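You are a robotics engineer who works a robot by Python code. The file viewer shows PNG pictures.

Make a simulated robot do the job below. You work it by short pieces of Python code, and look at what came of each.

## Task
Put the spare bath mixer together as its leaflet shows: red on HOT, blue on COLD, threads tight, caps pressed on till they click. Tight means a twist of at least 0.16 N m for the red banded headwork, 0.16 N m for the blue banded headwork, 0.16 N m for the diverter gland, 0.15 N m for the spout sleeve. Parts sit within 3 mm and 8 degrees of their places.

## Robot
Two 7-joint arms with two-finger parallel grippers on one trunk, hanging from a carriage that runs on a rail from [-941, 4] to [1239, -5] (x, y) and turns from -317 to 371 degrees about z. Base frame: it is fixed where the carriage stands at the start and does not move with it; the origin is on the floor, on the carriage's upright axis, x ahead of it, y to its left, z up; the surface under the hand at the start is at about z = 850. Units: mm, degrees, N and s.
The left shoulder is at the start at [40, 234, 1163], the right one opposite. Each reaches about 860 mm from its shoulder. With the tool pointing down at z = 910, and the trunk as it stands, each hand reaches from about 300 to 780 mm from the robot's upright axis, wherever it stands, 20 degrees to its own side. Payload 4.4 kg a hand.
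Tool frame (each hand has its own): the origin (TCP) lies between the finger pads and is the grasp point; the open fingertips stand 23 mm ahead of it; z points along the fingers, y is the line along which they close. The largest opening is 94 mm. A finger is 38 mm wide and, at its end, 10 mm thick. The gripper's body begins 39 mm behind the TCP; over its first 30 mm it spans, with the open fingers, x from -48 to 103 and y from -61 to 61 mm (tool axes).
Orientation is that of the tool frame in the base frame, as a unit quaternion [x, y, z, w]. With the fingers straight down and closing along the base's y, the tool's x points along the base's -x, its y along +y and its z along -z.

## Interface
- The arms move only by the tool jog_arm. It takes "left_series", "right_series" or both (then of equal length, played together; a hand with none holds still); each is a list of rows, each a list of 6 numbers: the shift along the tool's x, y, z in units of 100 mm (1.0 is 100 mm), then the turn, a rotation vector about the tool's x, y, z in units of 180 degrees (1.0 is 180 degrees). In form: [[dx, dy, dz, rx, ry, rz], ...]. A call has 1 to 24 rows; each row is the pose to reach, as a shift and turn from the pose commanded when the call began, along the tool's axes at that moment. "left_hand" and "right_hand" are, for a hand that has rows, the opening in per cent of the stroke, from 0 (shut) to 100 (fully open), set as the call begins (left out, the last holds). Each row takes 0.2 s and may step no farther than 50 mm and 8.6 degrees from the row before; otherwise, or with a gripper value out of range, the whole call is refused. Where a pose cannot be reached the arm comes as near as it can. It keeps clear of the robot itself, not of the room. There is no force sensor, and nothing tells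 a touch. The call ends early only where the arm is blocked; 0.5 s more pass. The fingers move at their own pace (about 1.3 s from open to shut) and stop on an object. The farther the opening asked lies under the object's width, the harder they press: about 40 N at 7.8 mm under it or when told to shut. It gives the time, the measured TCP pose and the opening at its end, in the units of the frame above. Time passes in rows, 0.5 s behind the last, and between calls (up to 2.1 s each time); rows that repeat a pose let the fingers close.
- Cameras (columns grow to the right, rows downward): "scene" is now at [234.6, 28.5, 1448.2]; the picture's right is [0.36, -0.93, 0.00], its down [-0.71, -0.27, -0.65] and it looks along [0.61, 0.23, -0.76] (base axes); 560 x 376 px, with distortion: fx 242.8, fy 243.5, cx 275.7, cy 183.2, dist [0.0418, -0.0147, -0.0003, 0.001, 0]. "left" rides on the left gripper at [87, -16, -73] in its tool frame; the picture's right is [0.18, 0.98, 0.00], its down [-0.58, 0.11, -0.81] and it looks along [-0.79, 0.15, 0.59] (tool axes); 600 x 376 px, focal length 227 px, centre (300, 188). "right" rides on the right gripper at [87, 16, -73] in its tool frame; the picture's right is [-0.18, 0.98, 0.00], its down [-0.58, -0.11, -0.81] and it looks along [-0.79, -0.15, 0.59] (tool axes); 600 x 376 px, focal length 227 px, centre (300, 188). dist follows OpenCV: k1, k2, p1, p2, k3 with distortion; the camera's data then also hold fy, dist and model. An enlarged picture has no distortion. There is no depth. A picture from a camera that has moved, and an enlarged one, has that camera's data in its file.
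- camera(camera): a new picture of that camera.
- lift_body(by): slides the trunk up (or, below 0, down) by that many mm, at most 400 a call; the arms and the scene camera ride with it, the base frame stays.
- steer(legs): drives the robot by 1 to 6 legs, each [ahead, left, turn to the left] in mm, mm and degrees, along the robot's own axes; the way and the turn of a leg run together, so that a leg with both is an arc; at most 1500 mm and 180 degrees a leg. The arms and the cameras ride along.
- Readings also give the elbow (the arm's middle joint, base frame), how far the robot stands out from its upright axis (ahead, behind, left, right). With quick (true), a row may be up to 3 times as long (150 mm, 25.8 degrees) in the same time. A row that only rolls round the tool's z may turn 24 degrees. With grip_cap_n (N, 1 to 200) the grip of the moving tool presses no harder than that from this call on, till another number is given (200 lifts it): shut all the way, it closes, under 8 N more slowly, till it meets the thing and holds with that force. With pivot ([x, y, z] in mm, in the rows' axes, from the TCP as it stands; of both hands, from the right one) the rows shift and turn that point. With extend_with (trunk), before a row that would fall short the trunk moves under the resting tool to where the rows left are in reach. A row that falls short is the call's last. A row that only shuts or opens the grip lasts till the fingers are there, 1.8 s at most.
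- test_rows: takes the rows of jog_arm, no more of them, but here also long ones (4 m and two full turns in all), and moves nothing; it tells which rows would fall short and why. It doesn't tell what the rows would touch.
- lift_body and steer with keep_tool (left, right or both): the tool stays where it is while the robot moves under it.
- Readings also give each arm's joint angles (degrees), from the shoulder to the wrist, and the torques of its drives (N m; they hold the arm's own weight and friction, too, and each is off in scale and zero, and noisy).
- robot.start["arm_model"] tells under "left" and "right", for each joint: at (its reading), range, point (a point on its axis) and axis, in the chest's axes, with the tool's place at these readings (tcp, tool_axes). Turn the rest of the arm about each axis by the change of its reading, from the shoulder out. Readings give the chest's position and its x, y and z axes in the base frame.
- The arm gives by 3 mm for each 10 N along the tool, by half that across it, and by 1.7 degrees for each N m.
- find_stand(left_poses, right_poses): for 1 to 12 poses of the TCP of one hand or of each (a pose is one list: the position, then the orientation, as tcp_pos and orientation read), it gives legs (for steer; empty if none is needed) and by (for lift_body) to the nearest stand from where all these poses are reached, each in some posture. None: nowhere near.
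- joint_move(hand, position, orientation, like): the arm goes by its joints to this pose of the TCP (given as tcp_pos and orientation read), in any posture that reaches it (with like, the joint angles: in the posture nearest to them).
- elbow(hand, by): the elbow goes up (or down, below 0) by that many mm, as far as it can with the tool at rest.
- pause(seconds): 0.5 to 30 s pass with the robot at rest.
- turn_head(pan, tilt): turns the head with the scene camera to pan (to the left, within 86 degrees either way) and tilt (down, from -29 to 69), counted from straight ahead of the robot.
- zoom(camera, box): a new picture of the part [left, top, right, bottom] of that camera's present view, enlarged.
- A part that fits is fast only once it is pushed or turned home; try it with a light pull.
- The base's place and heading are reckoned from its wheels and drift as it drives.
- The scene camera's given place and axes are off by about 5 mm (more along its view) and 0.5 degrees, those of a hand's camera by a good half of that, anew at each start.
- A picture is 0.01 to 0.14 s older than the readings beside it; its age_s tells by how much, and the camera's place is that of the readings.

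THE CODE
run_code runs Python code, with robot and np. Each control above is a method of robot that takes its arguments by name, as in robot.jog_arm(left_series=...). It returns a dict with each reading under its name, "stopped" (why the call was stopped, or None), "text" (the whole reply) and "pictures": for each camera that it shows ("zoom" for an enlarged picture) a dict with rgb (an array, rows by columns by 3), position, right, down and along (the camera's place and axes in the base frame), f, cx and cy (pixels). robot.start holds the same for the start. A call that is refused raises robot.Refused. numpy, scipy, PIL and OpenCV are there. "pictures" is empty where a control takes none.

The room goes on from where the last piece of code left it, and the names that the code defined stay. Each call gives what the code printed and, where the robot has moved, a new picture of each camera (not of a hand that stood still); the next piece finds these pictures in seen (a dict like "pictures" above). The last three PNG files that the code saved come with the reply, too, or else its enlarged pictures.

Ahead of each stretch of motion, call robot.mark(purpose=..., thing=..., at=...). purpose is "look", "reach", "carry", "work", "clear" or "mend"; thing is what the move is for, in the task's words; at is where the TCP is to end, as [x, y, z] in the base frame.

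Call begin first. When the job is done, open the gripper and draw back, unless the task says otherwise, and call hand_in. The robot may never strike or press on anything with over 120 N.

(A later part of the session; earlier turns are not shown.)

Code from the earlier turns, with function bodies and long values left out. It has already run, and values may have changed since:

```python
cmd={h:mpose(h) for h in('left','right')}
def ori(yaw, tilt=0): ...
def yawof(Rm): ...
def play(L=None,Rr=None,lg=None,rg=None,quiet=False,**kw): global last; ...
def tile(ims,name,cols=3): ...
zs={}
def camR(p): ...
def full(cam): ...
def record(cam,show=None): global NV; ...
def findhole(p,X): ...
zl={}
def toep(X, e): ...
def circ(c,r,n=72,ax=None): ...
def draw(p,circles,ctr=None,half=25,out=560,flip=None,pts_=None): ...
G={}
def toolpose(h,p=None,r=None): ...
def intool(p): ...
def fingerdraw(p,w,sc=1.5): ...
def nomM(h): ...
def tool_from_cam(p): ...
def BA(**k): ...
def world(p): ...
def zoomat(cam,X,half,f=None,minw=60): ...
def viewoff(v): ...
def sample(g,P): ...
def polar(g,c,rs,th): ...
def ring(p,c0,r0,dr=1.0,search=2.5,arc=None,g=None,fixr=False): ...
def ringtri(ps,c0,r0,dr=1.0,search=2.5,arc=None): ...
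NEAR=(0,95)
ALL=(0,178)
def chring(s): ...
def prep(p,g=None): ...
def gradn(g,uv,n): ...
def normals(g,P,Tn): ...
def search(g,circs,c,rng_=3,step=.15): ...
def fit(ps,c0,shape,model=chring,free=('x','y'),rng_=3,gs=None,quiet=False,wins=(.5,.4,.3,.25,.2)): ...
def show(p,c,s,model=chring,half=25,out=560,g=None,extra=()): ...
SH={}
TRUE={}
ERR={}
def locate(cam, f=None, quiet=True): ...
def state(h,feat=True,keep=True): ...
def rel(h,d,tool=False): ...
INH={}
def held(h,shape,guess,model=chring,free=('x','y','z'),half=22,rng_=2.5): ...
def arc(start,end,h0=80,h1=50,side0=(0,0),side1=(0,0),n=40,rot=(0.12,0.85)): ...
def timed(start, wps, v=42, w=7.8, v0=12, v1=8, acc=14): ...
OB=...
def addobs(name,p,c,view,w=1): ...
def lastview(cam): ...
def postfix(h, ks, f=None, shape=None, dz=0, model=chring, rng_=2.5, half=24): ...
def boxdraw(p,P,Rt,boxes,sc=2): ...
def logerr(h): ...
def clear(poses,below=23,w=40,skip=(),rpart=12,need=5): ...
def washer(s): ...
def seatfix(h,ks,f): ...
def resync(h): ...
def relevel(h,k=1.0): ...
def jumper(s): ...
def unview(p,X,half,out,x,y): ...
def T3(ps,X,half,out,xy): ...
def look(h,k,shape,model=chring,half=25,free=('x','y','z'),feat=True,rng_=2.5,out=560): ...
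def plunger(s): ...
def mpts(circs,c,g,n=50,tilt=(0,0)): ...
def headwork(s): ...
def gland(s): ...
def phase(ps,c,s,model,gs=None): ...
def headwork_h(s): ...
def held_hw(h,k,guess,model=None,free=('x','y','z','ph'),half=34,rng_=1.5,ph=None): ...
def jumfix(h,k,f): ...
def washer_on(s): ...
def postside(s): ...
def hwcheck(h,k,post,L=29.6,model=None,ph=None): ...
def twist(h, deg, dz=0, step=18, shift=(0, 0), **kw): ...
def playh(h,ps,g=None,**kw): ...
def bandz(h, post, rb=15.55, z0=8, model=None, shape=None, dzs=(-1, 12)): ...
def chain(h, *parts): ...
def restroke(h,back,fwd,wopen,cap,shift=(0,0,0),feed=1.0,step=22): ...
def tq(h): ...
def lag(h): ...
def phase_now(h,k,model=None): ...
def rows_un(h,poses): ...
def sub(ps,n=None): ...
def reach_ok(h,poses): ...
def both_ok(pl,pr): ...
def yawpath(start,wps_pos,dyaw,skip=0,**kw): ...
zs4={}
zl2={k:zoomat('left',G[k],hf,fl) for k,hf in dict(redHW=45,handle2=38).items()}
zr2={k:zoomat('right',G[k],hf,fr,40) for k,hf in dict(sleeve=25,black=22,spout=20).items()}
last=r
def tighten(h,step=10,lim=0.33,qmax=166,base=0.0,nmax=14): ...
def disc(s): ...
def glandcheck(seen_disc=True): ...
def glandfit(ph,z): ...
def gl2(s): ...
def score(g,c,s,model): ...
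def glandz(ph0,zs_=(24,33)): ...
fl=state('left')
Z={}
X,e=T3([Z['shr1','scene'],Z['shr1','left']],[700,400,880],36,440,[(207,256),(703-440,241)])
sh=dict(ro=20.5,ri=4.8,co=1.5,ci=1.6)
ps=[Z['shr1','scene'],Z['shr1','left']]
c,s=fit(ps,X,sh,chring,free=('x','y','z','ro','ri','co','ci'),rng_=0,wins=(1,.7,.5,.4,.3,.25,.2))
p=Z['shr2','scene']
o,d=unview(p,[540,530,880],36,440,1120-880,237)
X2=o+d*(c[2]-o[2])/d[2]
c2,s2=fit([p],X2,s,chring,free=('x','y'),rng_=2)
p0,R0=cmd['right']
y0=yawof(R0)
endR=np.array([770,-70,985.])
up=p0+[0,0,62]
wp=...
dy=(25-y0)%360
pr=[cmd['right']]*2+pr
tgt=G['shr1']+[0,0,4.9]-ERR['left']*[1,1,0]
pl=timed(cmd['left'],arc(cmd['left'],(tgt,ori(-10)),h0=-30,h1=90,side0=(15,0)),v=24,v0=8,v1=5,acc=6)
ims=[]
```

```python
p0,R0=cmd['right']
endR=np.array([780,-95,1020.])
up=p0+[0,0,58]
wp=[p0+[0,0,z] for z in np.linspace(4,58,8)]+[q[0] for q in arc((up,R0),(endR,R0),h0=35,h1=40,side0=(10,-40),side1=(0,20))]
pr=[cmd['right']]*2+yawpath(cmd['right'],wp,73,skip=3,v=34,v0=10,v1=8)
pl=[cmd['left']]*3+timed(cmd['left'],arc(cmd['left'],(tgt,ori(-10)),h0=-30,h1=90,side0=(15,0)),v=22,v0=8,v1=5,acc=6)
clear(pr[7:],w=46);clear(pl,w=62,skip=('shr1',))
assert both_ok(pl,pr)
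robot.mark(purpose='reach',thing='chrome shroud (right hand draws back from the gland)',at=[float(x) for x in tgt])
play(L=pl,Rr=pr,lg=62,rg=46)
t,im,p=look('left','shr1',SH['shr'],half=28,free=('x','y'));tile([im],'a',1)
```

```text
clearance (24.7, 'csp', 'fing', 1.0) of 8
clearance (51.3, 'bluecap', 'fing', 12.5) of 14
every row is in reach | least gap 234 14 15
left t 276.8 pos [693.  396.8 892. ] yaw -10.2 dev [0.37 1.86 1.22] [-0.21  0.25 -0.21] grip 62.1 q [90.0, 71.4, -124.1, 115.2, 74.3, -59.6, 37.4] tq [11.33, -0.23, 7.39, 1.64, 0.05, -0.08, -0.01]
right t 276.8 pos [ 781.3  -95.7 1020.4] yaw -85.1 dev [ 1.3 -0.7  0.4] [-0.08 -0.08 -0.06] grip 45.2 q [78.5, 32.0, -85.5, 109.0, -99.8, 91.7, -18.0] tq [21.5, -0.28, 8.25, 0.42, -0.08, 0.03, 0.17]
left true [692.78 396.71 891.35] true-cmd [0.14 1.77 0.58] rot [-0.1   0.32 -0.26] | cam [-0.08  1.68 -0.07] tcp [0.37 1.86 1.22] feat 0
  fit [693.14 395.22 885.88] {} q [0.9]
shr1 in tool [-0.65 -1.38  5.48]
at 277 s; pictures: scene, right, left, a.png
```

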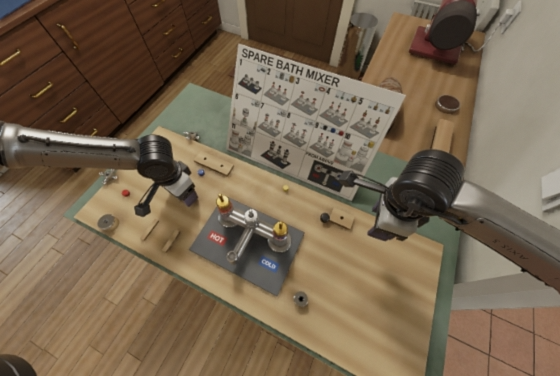

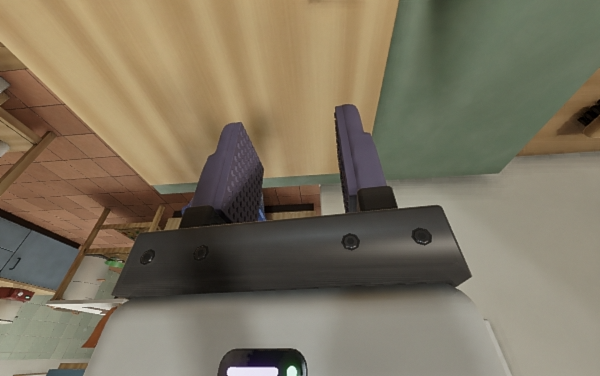

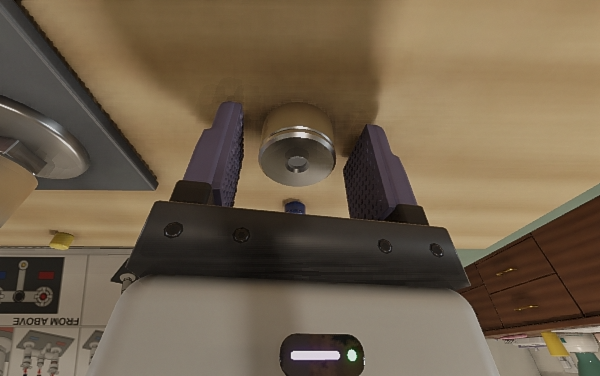

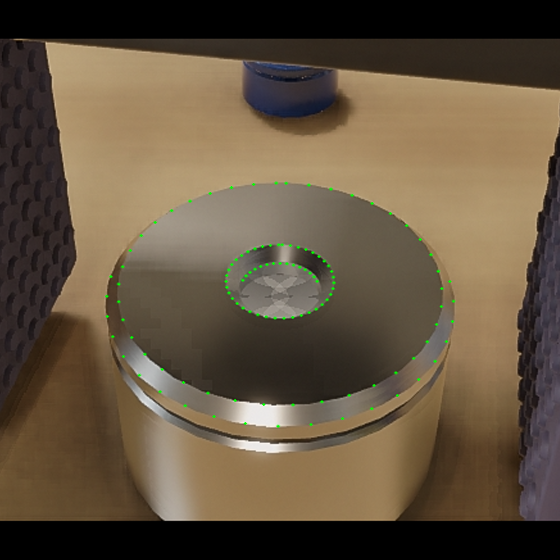

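```python
robot.mark(purpose='reach',thing='chrome shroud',at=[692,395,891])
playh('left',[cmd['left']],g=0,grip_cap_n=20,quiet=True);print(last['left_grip_width'])
im=held('left',SH['shr'],[-.6,0,5.5],free=('x','y','z'),half=26)
del OB['shr1']
def hover(h,post,z,yaw,t=None):
    Rm=ori(yaw);t=INH[h] if t is None else t
    p=np.r_[G[post][:2],0]-Rm.apply(t);p[2]=z;return (p,Rm)
end=hover('left','cold',1029,-15)
s0=cmd['left'];a=(np.r_[s0[0][:2]+[-3,-50],1052],ori(-11));b=(end[0]+[0,30,33],ori(-15))
wp=arc(s0,a,h0=110,h1=-12,side1=(0,42))+arc(a,b,h0=14,h1=2,side0=(0,-50),side1=(0,60))+arc(b,end,h0=-1,h1=22,side0=(0,-20))
pl=timed(s0,wp,v=36,v0=8,v1=6,acc=9)
clear(pl[:-3],below=31,w=41,rpart=21);assert reach_ok('left',pl);print([np.round(p) for p,q in pl])
if 39<last['left_grip_width']<42:
    robot.mark(purpose='carry',thing='chrome shroud',at=[float(x) for x in end[0]])
    playh('left',pl)
tile([im],'a',1)
```

```text
40.5
  fit [692.38 396.39 887.29] {} q [0.9]
left held at [-0.37 -0.02  5.13]
clearance (19.8, 'csp', 'part', 13.0) of 14
[array([693., 395., 898.]), array([693., 395., 914.]), array([692., 394., 938.]), array([692., 392., 971.]), array([ 691.,  387., 1004.]), array([ 690.,  373., 1034.]), array([ 690.,  345., 1052.]), array([ 690.,  312., 1058.]), array([ 689.,  278., 1061.]), array([ 689.,  245., 1063.]), array([ 689.,  211., 1063.]), array([ 689.,  178., 1063.]), array([ 689.,  144., 1063.]), array([ 688.,  113., 1061.]), array([ 688.,   96., 1048.]), array([ 688.,   92., 1035.]), array([ 688.,   92., 1029.])]
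left t 282.3 pos [ 688.    95.2 1027.6] yaw -14.8 dev [-0.47  3.04 -1.4 ] [-0.2   0.26  0.18] grip 40.4 q [97.4, 31.9, -108.8, 126.1, 86.5, -74.1, 78.2] tq [16.16, -1.39, 8.59, 0.31, -0.07, 0.08, 0.0]
at 282 s; pictures: scene, left, a.png
```

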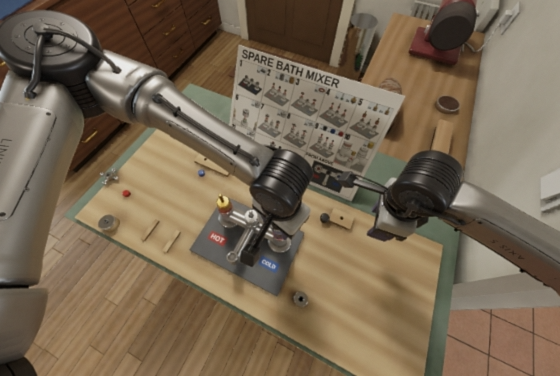

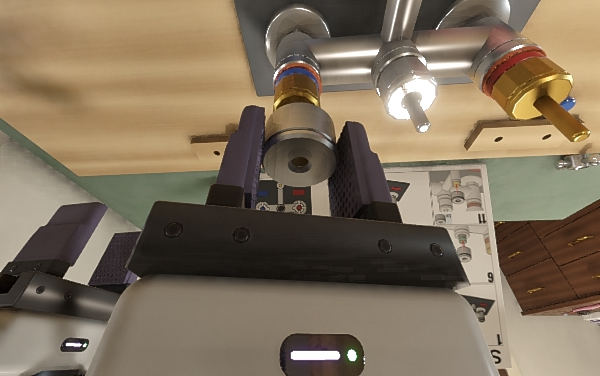

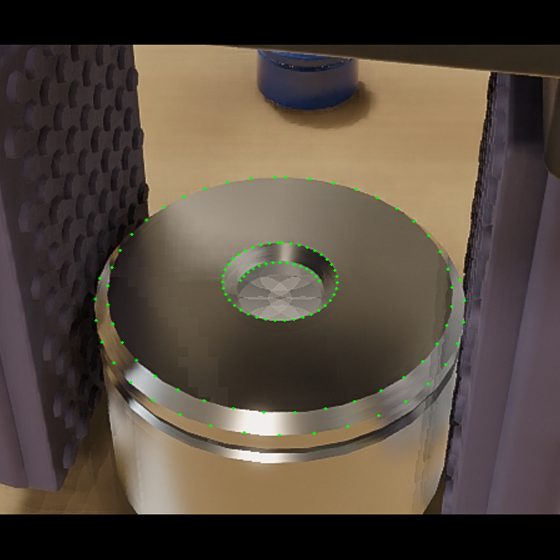

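```python
def align(h,post,shape,model=chring,half=26,free=('x','y','z')):
    f=state(h);im0=held(h,shape,INH[h],model,free=free,half=half)
    X=G[post];p=zoomat(h,X+[0,0,8],34,f);c,s=fit([p],X,dict(g=9.56),postside,rng_=2.5)
    part=TRUE[h][0]+TRUE[h][1].apply(INH[h]);print('part',part,'post seen',c,'part-post(seen)',(part-c)[:2],'part-post(map)',(part-X)[:2])
    return part,c,[im0,show(p,c,s,postside,half=38)],f
part,c,ims,f=align('left','cold',SH['shr'])
# the hot spindle and the rod, as a check of the map
for k,z,r_ in(('hot',1009.3,3.7),('mid',996,4.0)):
    X=np.r_[G[k][:2],z];p=zoomat('left',X,14,f)
    tip=lambda s:[(s['r']-1.05,0,ALL),(s['r'],-1.05,NEAR)]
    cc,s=fit([p],X,dict(r=r_),tip,rng_=2.5);ims.append(show(p,cc,s,tip,half=14))
tile(ims,'a',2)
```

```text
left true [ 687.21   94.86 1026.98] true-cmd [-1.26  2.69 -2.02] rot [-0.2   0.14 -0.06] | cam [-1.48  1.13 -2.19] tcp [-0.47  3.04 -1.4 ] feat 3
  fit [ 687.25   93.15 1021.82] {} q [0.89]
left held at [-0.3  -0.05  4.99]
  fit [688.96  92.34 942.09] {} q [0.72]
part [ 687.47   94.71 1021.99] post seen [688.96  92.34 942.09] part-post(seen) [-1.49  2.38] part-post(map) [-1.35  2.66]
  fit [ 691.16  243.39 1009.3 ] {} q [0.47]
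  fit [689.75 166.77 996.  ] {} q [0.59]
at 282 s; pictures: a.png
```

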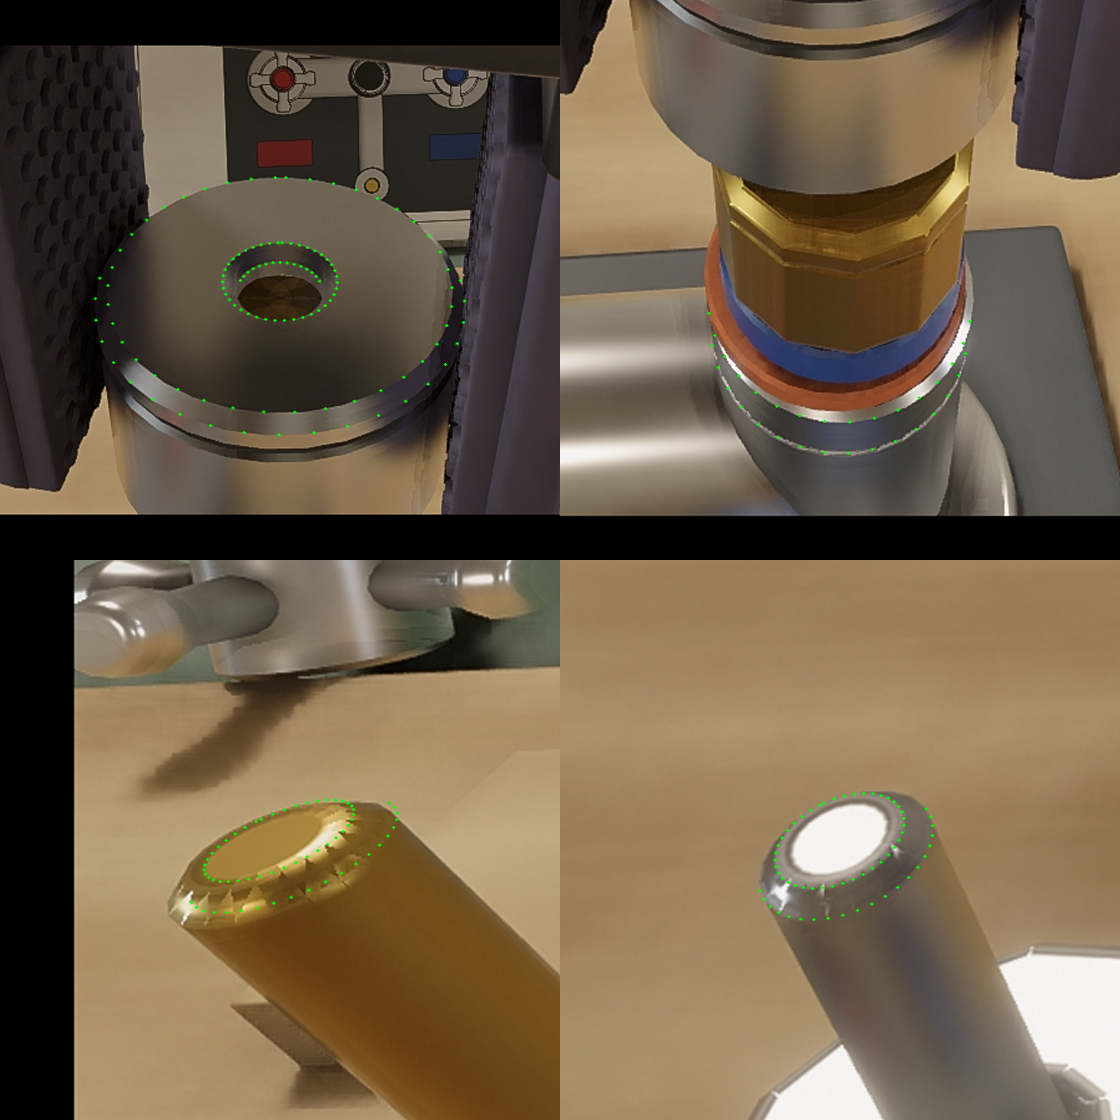

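```python
robot.mark(purpose='carry',thing='chrome shroud',at=[689,92,1023])
playh('left',[rel('left',[0.8,-1.6,-2]),rel('left',[1.2,-2.2,-4])])
part,c,ims,f=align('left','cold',SH['shr']);tile(ims,'a',2)
```

```text
left t 283.1 pos [ 689.9   91.4 1022.4] yaw -14.8 dev [ 0.23  1.44 -2.6 ] [-0.3   0.39  0.18] grip 40.4 q [97.0, 31.4, -108.9, 125.4, 86.3, -73.9, 78.1] tq [16.1, -0.69, 8.15, 1.08, -0.09, 0.03, 0.06]
left true [ 690.07   91.09 1023.11] true-cmd [ 0.4   1.13 -1.89] rot [-0.16  0.2   0.17] | cam [-0.32  1.23 -2.38] tcp [ 0.23  1.44 -2.6 ] feat 3
  fit [ 689.62   91.05 1017.61] {} q [0.86]
left held at [-0.31 -0.05  5.01]
  fit [689.12  91.69 942.09] {} q [0.71]
part [ 690.35   90.95 1018.1 ] post seen [689.12  91.69 942.09] part-post(seen) [ 1.22 -0.74] part-post(map) [ 1.53 -1.1 ]
at 283 s; pictures: scene, left, a.png
```

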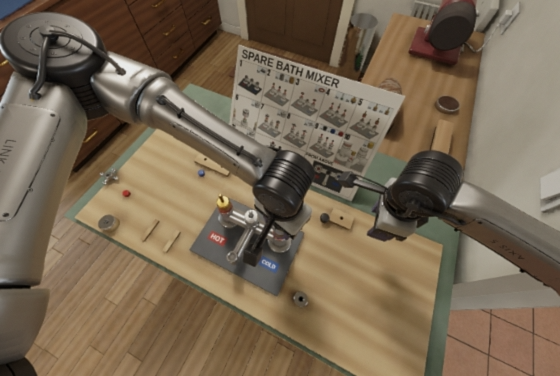

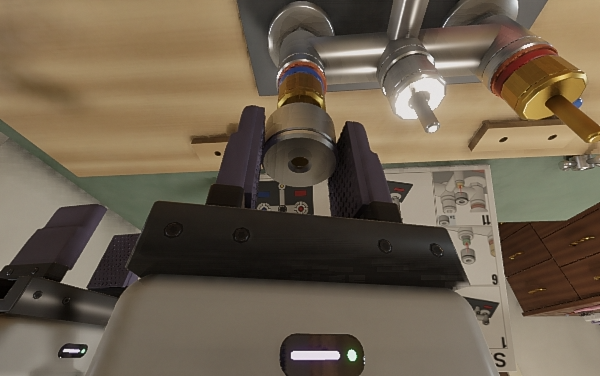

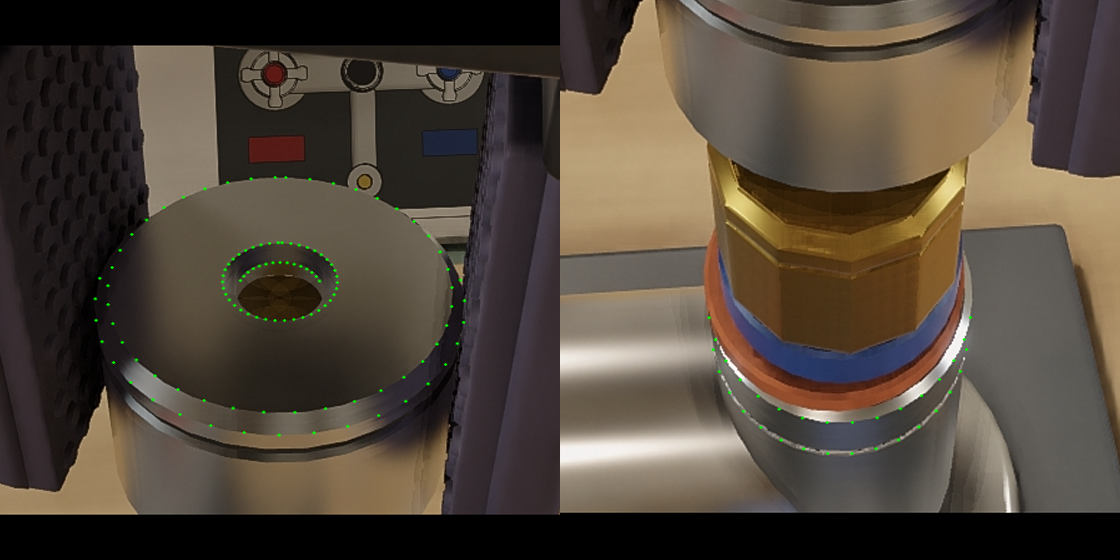

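```python
robot.mark(purpose='carry',thing='chrome shroud',at=[689,92,1008])
playh('left',[rel('left',[-.4,.2,-3]),rel('left',[-.5,.3,-7]),rel('left',[-.5,.3,-11]),rel('left',[-.5,.3,-15])])
part,c,ims,f=align('left','cold',SH['shr']);tile(ims,'a',2)
```

```text
left t 284.4 pos [ 689.3   91.7 1006.9] yaw -14.8 dev [ 0.13  1.44 -3.1 ] [-0.3   0.39  0.18] grip 40.4 q [95.3, 31.1, -109.8, 125.0, 84.1, -73.2, 78.6] tq [16.2, -1.56, 7.92, 0.81, 0.0, 0.09, -0.04]
left true [ 689.26   91.19 1008.11] true-cmd [ 0.09  0.93 -1.89] rot [-0.2   0.22  0.09] | cam [ 0.34  0.05 -2.71] tcp [ 0.13  1.44 -3.1 ] feat 3
  fit [ 689.78   90.19 1002.26] {} q [0.79]
left held at [-0.32 -0.03  5.03]
  fit [689.38  91.91 942.09] {} q [0.74]
part [ 689.54   91.06 1003.08] post seen [689.38  91.91 942.09] part-post(seen) [ 0.16 -0.85] part-post(map) [ 0.72 -0.99]
at 284 s; pictures: scene, left, a.png
```

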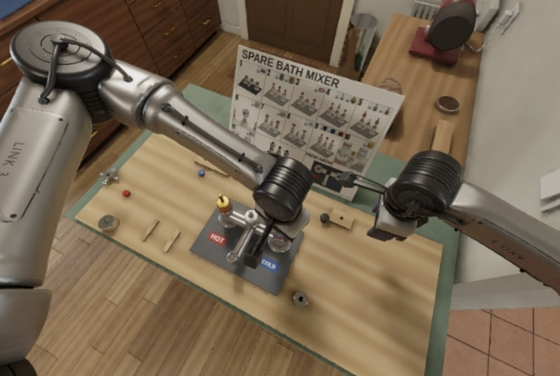

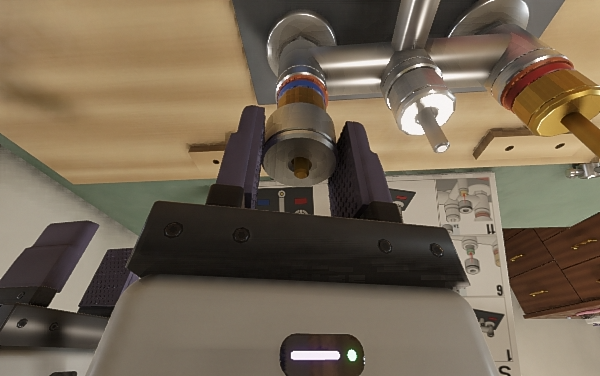

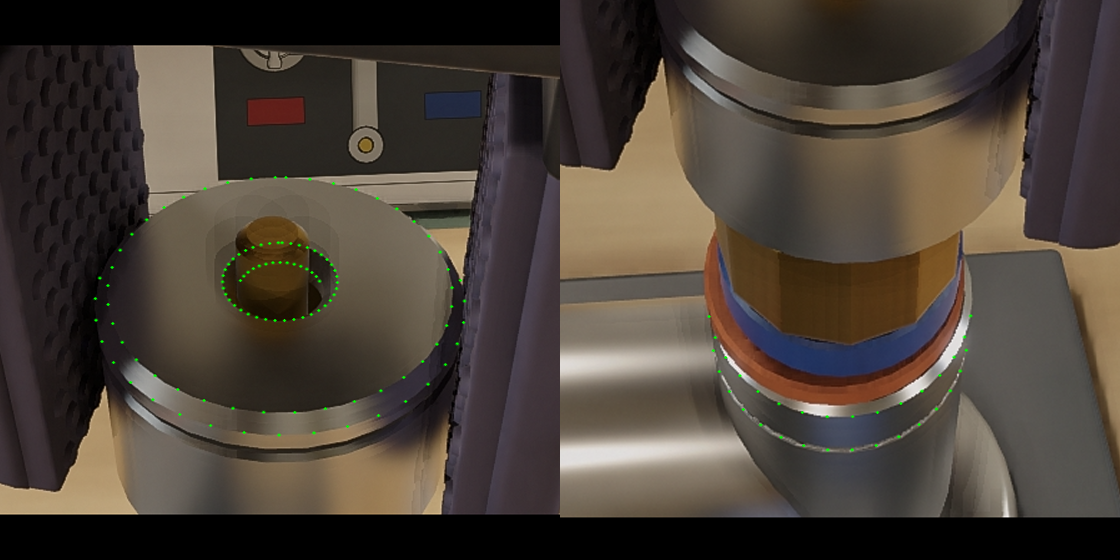

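```python
robot.mark(purpose='carry',thing='chrome shroud',at=[689,92,985])
playh('left',[rel('left',[-.1,.4,-4]),rel('left',[-.1,.5,-10]),rel('left',[-.1,.5,-16]),rel('left',[-.1,.5,-21]),rel('left',[-.1,.5,-23.8])])
part,c,ims,f=align('left','cold',SH['shr']);tile(ims,'a',2)
```

```text
left t 285.5 pos [689.7  90.7 985.7] yaw -14.8 dev [ 0.63 -0.06 -0.5 ] [-0.2   0.26  0.18] grip 40.4 q [92.9, 30.7, -111.2, 124.1, 81.0, -72.2, 78.9] tq [14.26, -0.42, 5.95, 1.03, -0.19, 0.04, 0.01]
left true [689.02  91.   986.  ] true-cmd [-0.05  0.24 -0.2 ] rot [-0.08  0.13  0.05] | cam [-0.66  0.84 -0.6 ] tcp [ 0.63 -0.06 -0.5 ] feat 2
  fit [688.7   91.48 980.54] {} q [0.76]
left held at [-0.32 -0.04  5.06]
  fit [689.24  91.75 942.09] {} q [0.84]
part [689.3   90.87 980.94] post seen [689.24  91.75 942.09] part-post(seen) [ 0.06 -0.88] part-post(map) [ 0.49 -1.18]
at 286 s; pictures: scene, left, a.png
```

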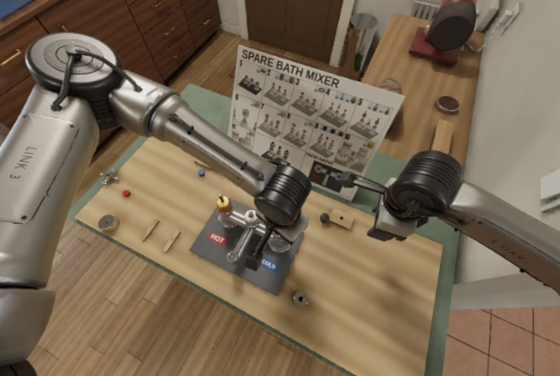

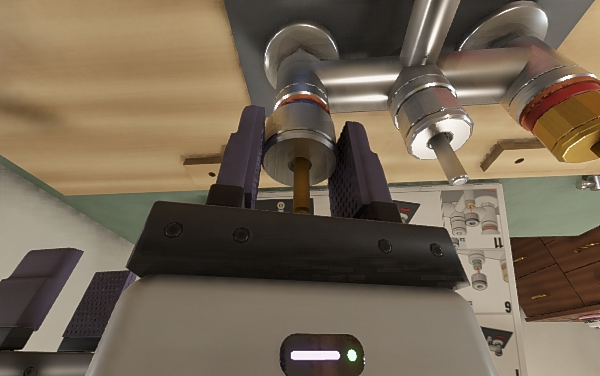

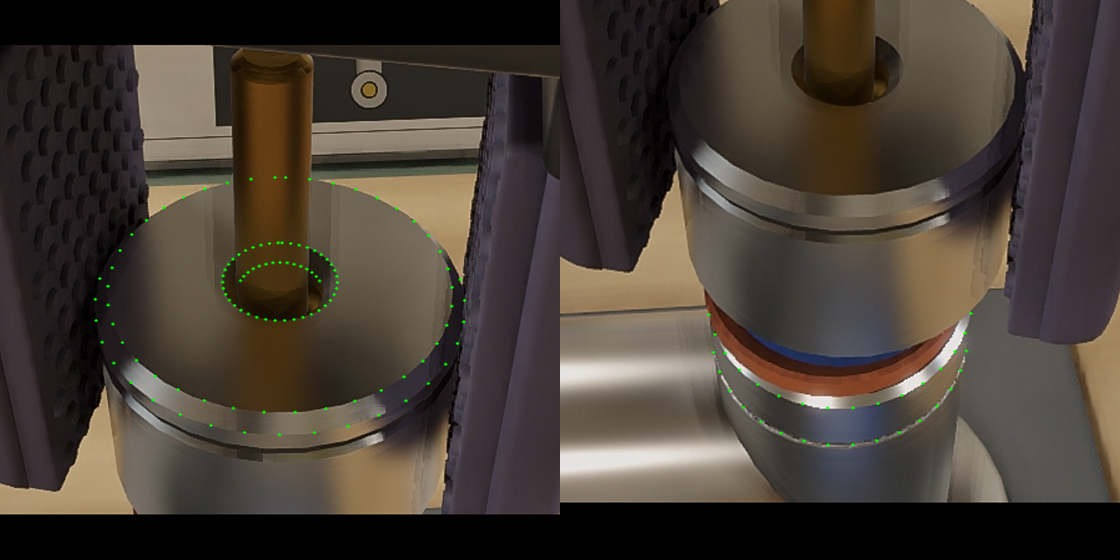

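```python
OB['cold']=[*G['cold'][:2],21,981]
s0=cmd['left'];tgt=G['shr2']+[0,0,5]
a=(s0[0]+[0,8,52],s0[1]);b=(np.array([660,340,1045.]),ori(-8))
wp=[(s0[0]+[0,0,z],s0[1]) for z in (5,15,25,35)]+arc((s0[0]+[0,0,35],s0[1]),b,h0=38,h1=12,side1=(25,-150))+arc(b,(tgt,ori(5)),h0=-8,h1=130,side0=(-18,90))
pl=[s0]*2+timed(s0,wp,v=42,v0=10,v1=6,acc=10)
clear(pl[6:],w=60,skip=('shr2',));assert reach_ok('left',pl);print([np.round(p) for p,q in pl])
robot.mark(purpose='reach',thing='second chrome shroud',at=[float(x) for x in tgt])
playh('left',pl,g=60)
t,im,p=look('left','shr2',SH['shr'],half=28,free=('x','y'),rng_=4);tile([im],'a',1)
```

```text
clearance (15.9, 'hsp', 'fing', 2.5) of 14
[array([689.,  91., 986.]), array([689.,  91., 986.]), array([689.,  91., 996.]), array([ 689.,   91., 1016.]), array([ 688.,  104., 1040.]), array([ 685.,  142., 1050.]), array([ 681.,  184., 1053.]), array([ 677.,  225., 1052.]), array([ 671.,  266., 1050.]), array([ 665.,  308., 1047.]), array([ 658.,  349., 1044.]), array([ 644.,  387., 1039.]), array([ 623.,  423., 1032.]), array([ 600.,  455., 1019.]), array([576., 483., 999.]), array([556., 504., 970.]), array([544., 515., 938.]), array([540., 519., 913.]), array([539., 520., 897.]), array([539., 520., 891.])]
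left t 290.4 pos [535.9 519.8 890.6] yaw 4.9 dev [-3.15 -0.34 -0.28] [ 0.1   0.23 -0.07] grip 60.3 q [87.4, 103.8, -124.4, 122.1, 68.9, -59.2, 28.5] tq [1.45, 0.48, 6.93, 2.46, 0.02, -0.02, 0.0]
left true [536.41 519.88 890.39] true-cmd [-2.64 -0.25 -0.49] rot [ 0.06  0.16 -0.05] | cam [-2.16 -0.11 -0.89] tcp [-3.15 -0.34 -0.28] feat 1
  fit [538.43 520.25 885.88] {} q [0.92]
shr2 in tool [-2.06  0.18  4.51]
at 290 s; pictures: scene, left, a.png
```

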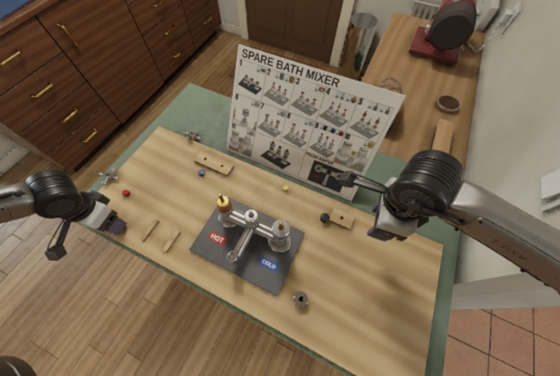

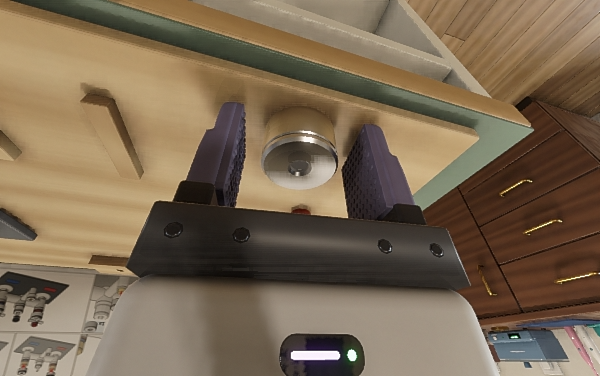

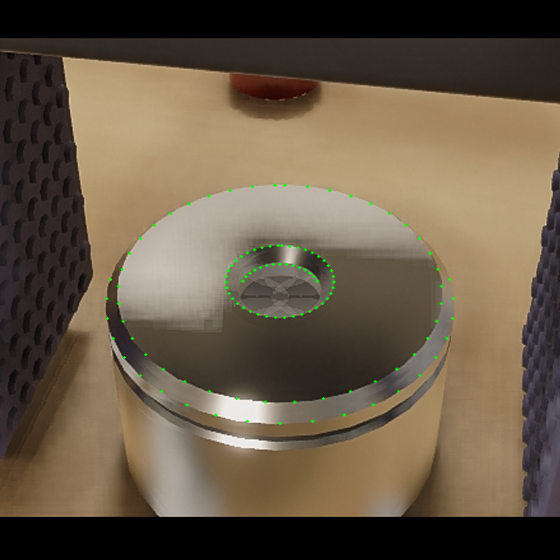

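```python
robot.mark(purpose='reach',thing='second chrome shroud',at=[539,520,891])
playh('left',[cmd['left']],g=0,grip_cap_n=20,quiet=True);print(last['left_grip_width'])
im=held('left',SH['shr'],[-2,0,4.8],free=('x','y','z'),half=26)
del OB['shr2']
end=hover('left','hot',1031,-10);end=(end[0]+[0,-1.2,0],end[1])
s0=cmd['left'];b=(end[0]+[-12,40,30],ori(-10))
wp=arc(s0,b,h0=140,h1=4,side0=(10,0),side1=(-35,110))+arc(b,end,h0=-1,h1=22,side0=(8,-26))
pl=timed(s0,wp,v=36,v0=8,v1=6,acc=9)
clear(pl[:-3],below=31,w=41,rpart=21);assert reach_ok('left',pl);print([np.round(p) for p,q in pl])
if 39<last['left_grip_width']<42:
    robot.mark(purpose='carry',thing='second chrome shroud',at=[float(x) for x in end[0]])
    playh('left',pl)
    part,c,ims,f=align('left','hot',SH['shr']);tile(ims,'a',2)
```

```text
40.6
  fit [538.45 520.01 885.78] {} q [0.92]
left held at [-1.36 -0.01  4.22]
clearance (18.3, 'hsp', 'part', 12.0) of 13
[array([540., 520., 898.]), array([542., 519., 914.]), array([546., 515., 937.]), array([555., 504., 967.]), array([568., 487., 993.]), array([ 583.,  465., 1014.]), array([ 599.,  441., 1030.]), array([ 615.,  414., 1043.]), array([ 631.,  386., 1051.]), array([ 646.,  356., 1057.]), array([ 659.,  326., 1060.]), array([ 672.,  294., 1061.]), array([ 681.,  265., 1059.]), array([ 687.,  246., 1049.]), array([ 688.,  241., 1037.]), array([ 688.,  241., 1031.])]
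left t 295.6 pos [ 688.   241.  1028.5] yaw -10.0 dev [-0.12  0.16 -2.5 ] [-0.11  0.01  0.02] grip 40.6 q [93.8, 58.4, -104.8, 131.3, 83.9, -79.8, 62.7] tq [12.78, -1.75, 8.14, 1.13, -0.05, 0.01, 0.03]
left true [ 688.48  241.56 1029.35] true-cmd [ 0.36  0.72 -1.65] rot [-0.24  0.09 -0.09] | cam [ 0.22 -0.13 -2.35] tcp [-0.12  0.16 -2.5 ] feat 3
  fit [ 689.72  240.41 1024.42] {} q [0.85]
left held at [-1.42 -0.02  4.23]
  fit [690.13 242.14 941.86] {} q [0.74]
part [ 689.86  241.27 1025.12] post seen [690.13 242.14 941.86] part-post(seen) [-0.27 -0.88] part-post(map) [ 0.41 -0.53]
at 296 s; pictures: scene, left, a.png
```

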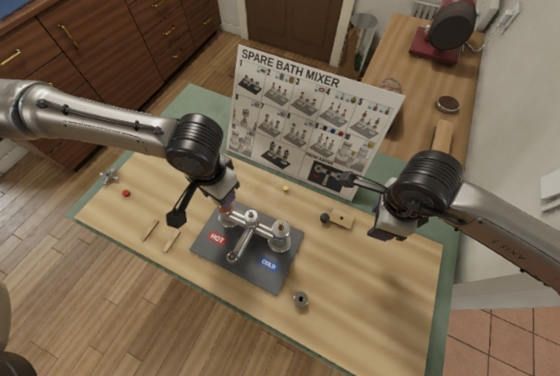

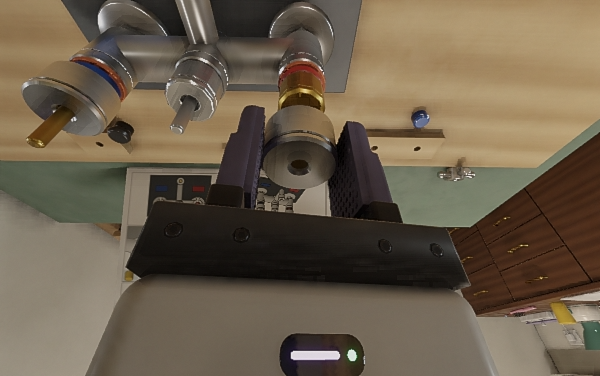

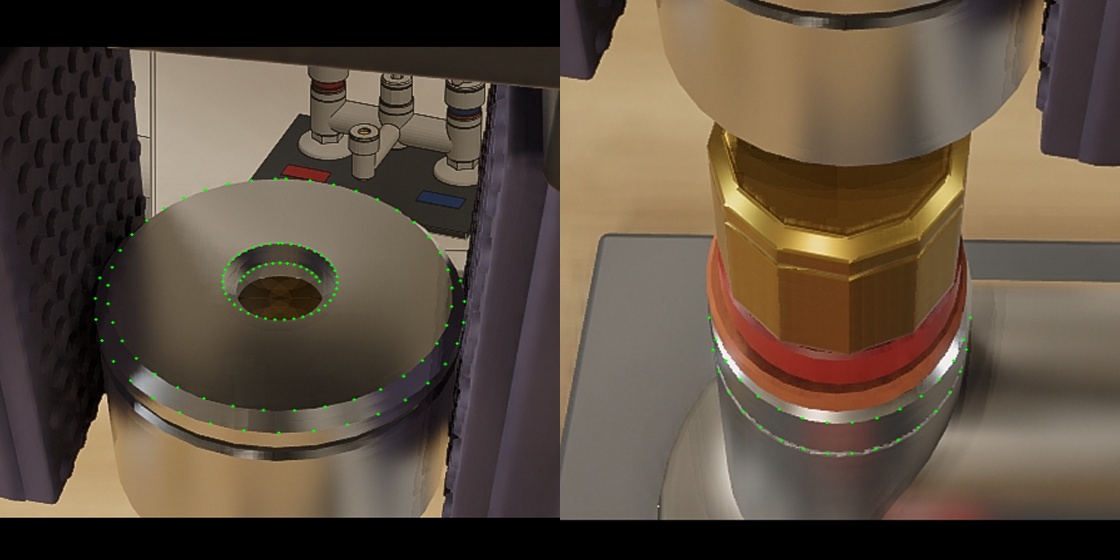

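```python
Z['handle1','left2']=zoomat('left',np.array([868,486,872.]),42,f);Z['bluecap','left2']=zoomat('left',G['bluecap'],22,f);Z['black','left2']=zoomat('left',G['black'],30,f)
fs=full('scene')
for k,hf in(('handle1',42),('handle2',42),('redcap',22),('black',30),('yellow',20),('sleeve',28)): Z[k,'scene2']=zoomat('scene',G[k],hf,fs)
robot.mark(purpose='carry',thing='second chrome shroud',at=[688,241,1007])
playh('left',[rel('left',[0,.4,-5]),rel('left',[0,.5,-10]),rel('left',[0,.5,-14]),rel('left',[0,.5,-18]),rel('left',[0,.5,-23])])
part,c,ims,f=align('left','hot',SH['shr']);tile(ims,'a',2)
```

```text
left t 297.0 pos [ 688.5  241.9 1007.4] yaw -9.9 dev [ 0.38  0.56 -0.6 ] [-0.11  0.01  0.13] grip 40.6 q [91.0, 58.1, -105.9, 130.6, 80.6, -78.1, 63.0] tq [12.7, -1.3, 7.85, 1.06, -0.09, 0.12, -0.06]
left true [ 687.95  241.65 1007.  ] true-cmd [-0.16  0.32 -1.  ] rot [-0.18  0.06  0.04] | cam [-0.64  0.36 -1.7 ] tcp [ 0.38  0.56 -0.6 ] feat 2
  fit [ 688.92  241.42 1001.98] {} q [0.78]
left held at [-1.47 -0.    4.32]
  fit [690.1  241.86 941.86] {} q [0.74]
part [ 689.4   241.38 1002.68] post seen [690.1  241.86 941.86] part-post(seen) [-0.7  -0.47] part-post(map) [-0.06 -0.41]
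at 297 s; pictures: scene, left, a.png
```

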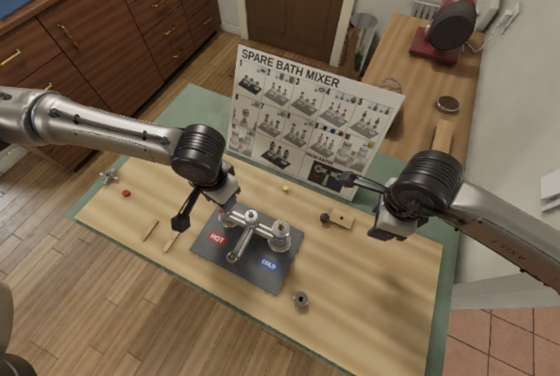

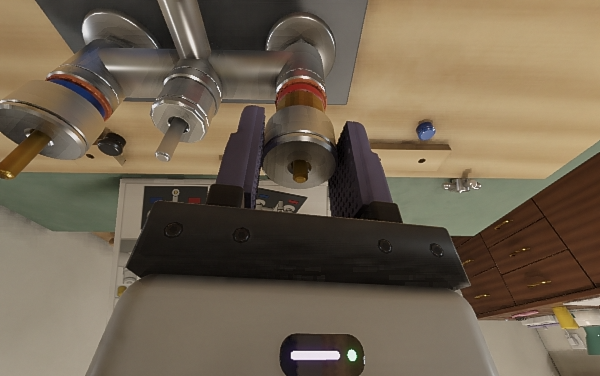

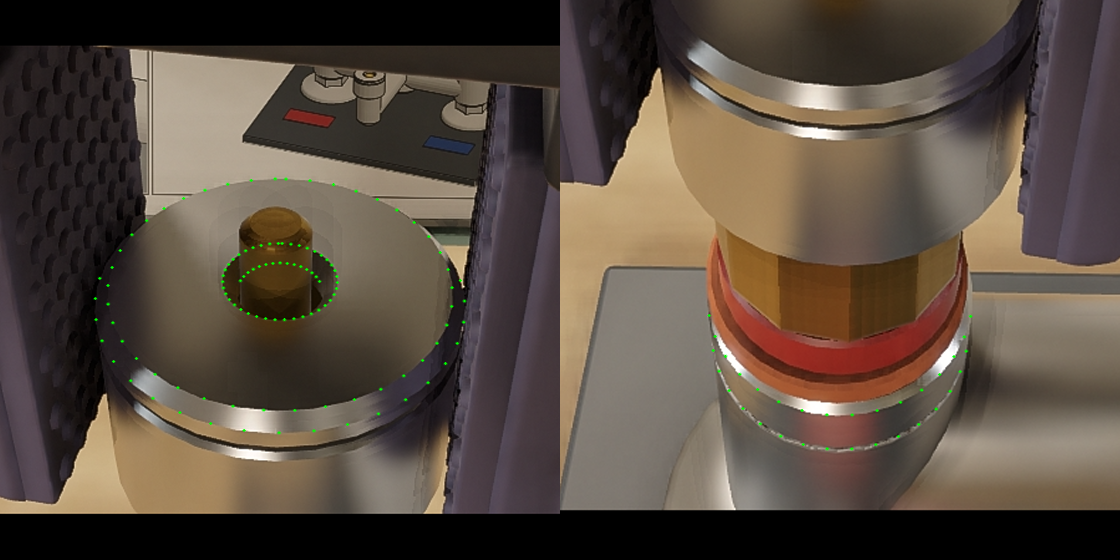

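```python
robot.mark(purpose='carry',thing='second chrome shroud',at=[688,241,985])
playh('left',[rel('left',[.3,.2,-4]),rel('left',[.4,.2,-10]),rel('left',[.4,.2,-16]),rel('left',[.4,.2,-20.5]),rel('left',[.4,.2,-23])])
part,c,ims,f=align('left','hot',SH['shr']);tile(ims,'a',2)
Z['handle1','left3']=zoomat('left',np.array([868,486,872.]),42,f)
H1=[Z['handle1','scene2'],Z['handle1','left2'],zl['handle1']];H2=[Z['handle2','scene2'],zl2['handle2'],zl['handle2']]
X1=np.array([868,486,875.]);X2=np.array([650,615,876.])
tile([draw(p,[(X1,.3)],half=40,out=600) for p in H1]+[draw(p,[(X2,.3)],half=40,out=600) for p in H2],'b',3)
print([world(p)['position'] for p in H1+H2])
```

```text
left t 298.3 pos [688.9 241.6 985.1] yaw -10.0 dev [0.38 0.06 0.1 ] [-0.12 -0.1   0.02] grip 40.6 q [88.4, 57.5, -106.9, 129.5, 77.5, -76.4, 63.2] tq [11.56, -0.93, 7.07, 1.53, 0.04, 0.04, -0.05]
left true [688.86 241.63 985.43] true-cmd [0.34 0.09 0.43] rot [-0.15  0.01  0.14] | cam [ 0.82 -0.06 -0.22] tcp [0.38 0.06 0.1 ] feat 2
  fit [690.73 241.21 980.52] {} q [0.75]
left held at [-1.42 -0.01  4.26]
  fit [690.23 241.41 941.86] {} q [0.79]
part [690.25 241.36 981.17] post seen [690.23 241.41 941.86] part-post(seen) [ 0.02 -0.04] part-post(map) [ 0.79 -0.43]
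[array([ 531.5 ,   32.55, 1498.97]), array([ 600.15,  240.98, 1104.76]), array([ 314.66,  435.16, 1224.87]), array([ 531.5 ,   32.55, 1498.97]), array([ 771.47,  532.23, 1057.8 ]), array([ 314.66,  435.16, 1224.87])]
at 298 s; pictures: scene, left, a.png, b.png
```

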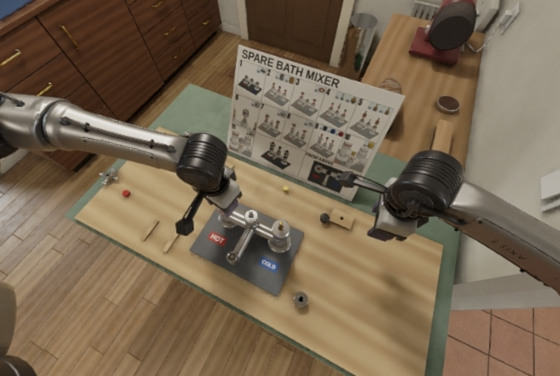

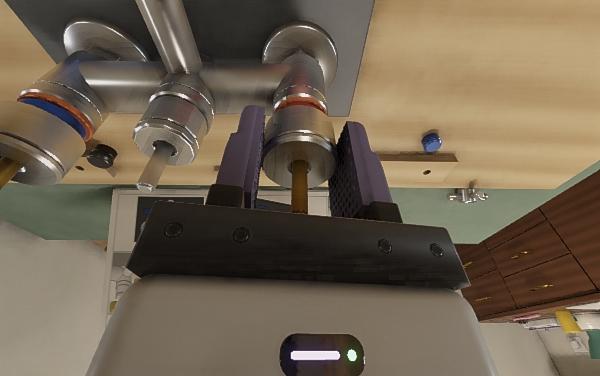

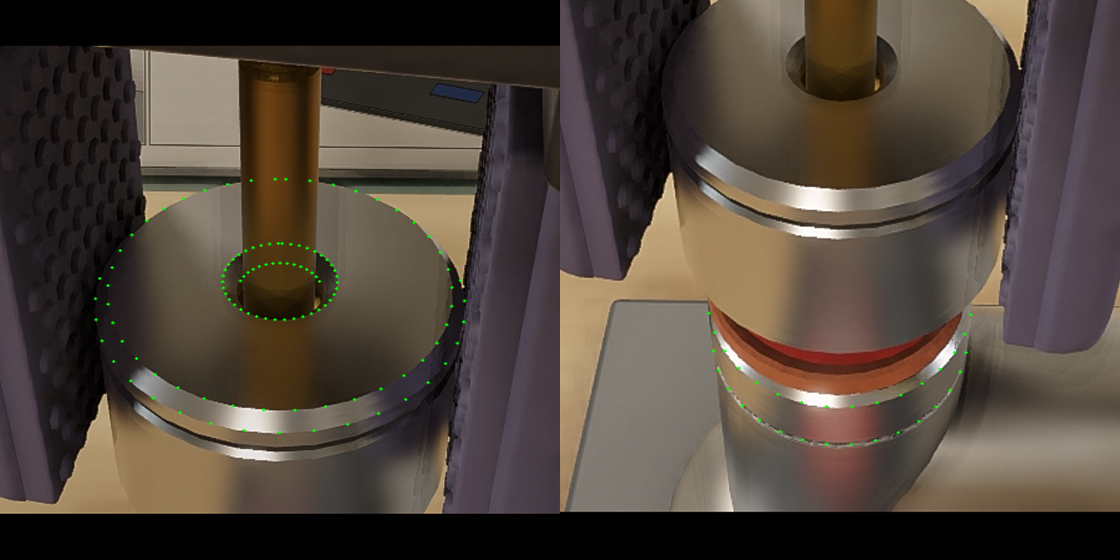

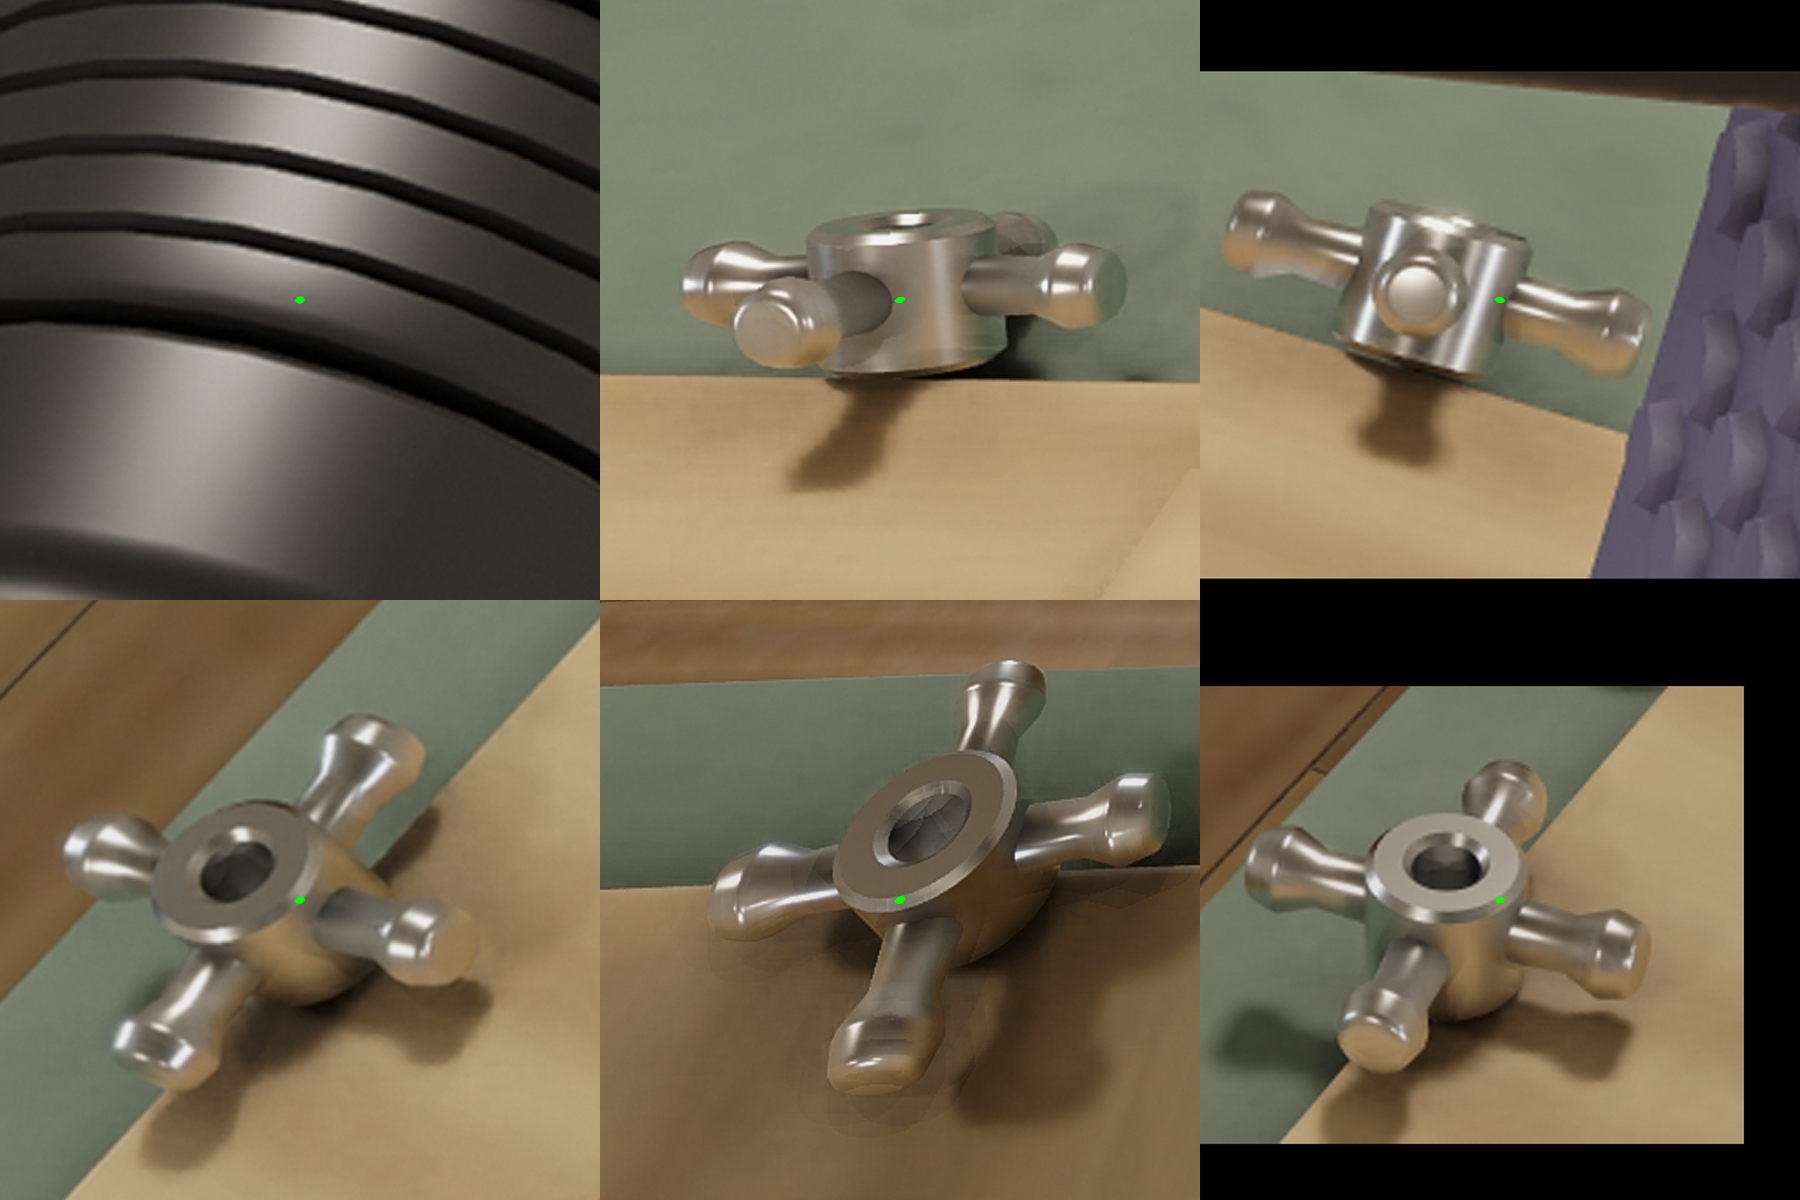

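```python
X,e=T3(H2,X2,40,600,[(231,863-600),(924-600,822-600),(1446-1200,860-600)]);print(X,e)
sh=dict(ro=11,ri=4.3,co=1.2,ci=1.4)
c,s=fit(H2,X,sh,chring,free=('x','y','z','ro','ri','co','ci'),rng_=0,wins=(1,.7,.5,.4,.3,.25,.2))
G['handle2']=c;SH['hub']=dict(s)
ims=[show(p,c,dict(s,h=c[2]-860.7),half=40,out=600) for p in H2]
# arm ends: near end faces seen in the views
for xy,idx in (([(442,948-600),(1632-1200,962-600)],(0,2)),([(150,1062-600),(1377-1200,1041-600)],(0,2))):
    Y,e=T3([H2[i] for i in idx],X2,40,600,xy);print(Y,e,Y-c,np.linalg.norm((Y-c)[:2]),np.degrees(np.arctan2(*(Y-c)[1::-1])))
H1=[Z['handle1','scene'],Z['handle1','left2'],zl['handle1']]
ims+=[draw(p,[(X1,.3)],half=40,out=600) for p in H1]
tile(ims,'a',3)
```

```text
[649.91 623.59 879.46] [0.3931548630539074, 0.1918574705930291, 0.2968872623513589]
  fit [649.95 623.42 879.16] {'ro': 11.009, 'ri': 4.59, 'co': 1.212, 'ci': 1.219} q [0.41, 0.85, 0.85]
[653.25 596.76 871.24] [0.2896613164343224, 0.28966131643430265] [  3.3  -26.66  -7.92] 26.85955881169841 -82.94670732724406
[623.08 618.34 871.8 ] [0.6036212547512995, 0.6036212547513644] [-26.87  -5.08  -7.37] 27.34499678302768 -169.3037534209967
at 298 s; pictures: a.png
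```

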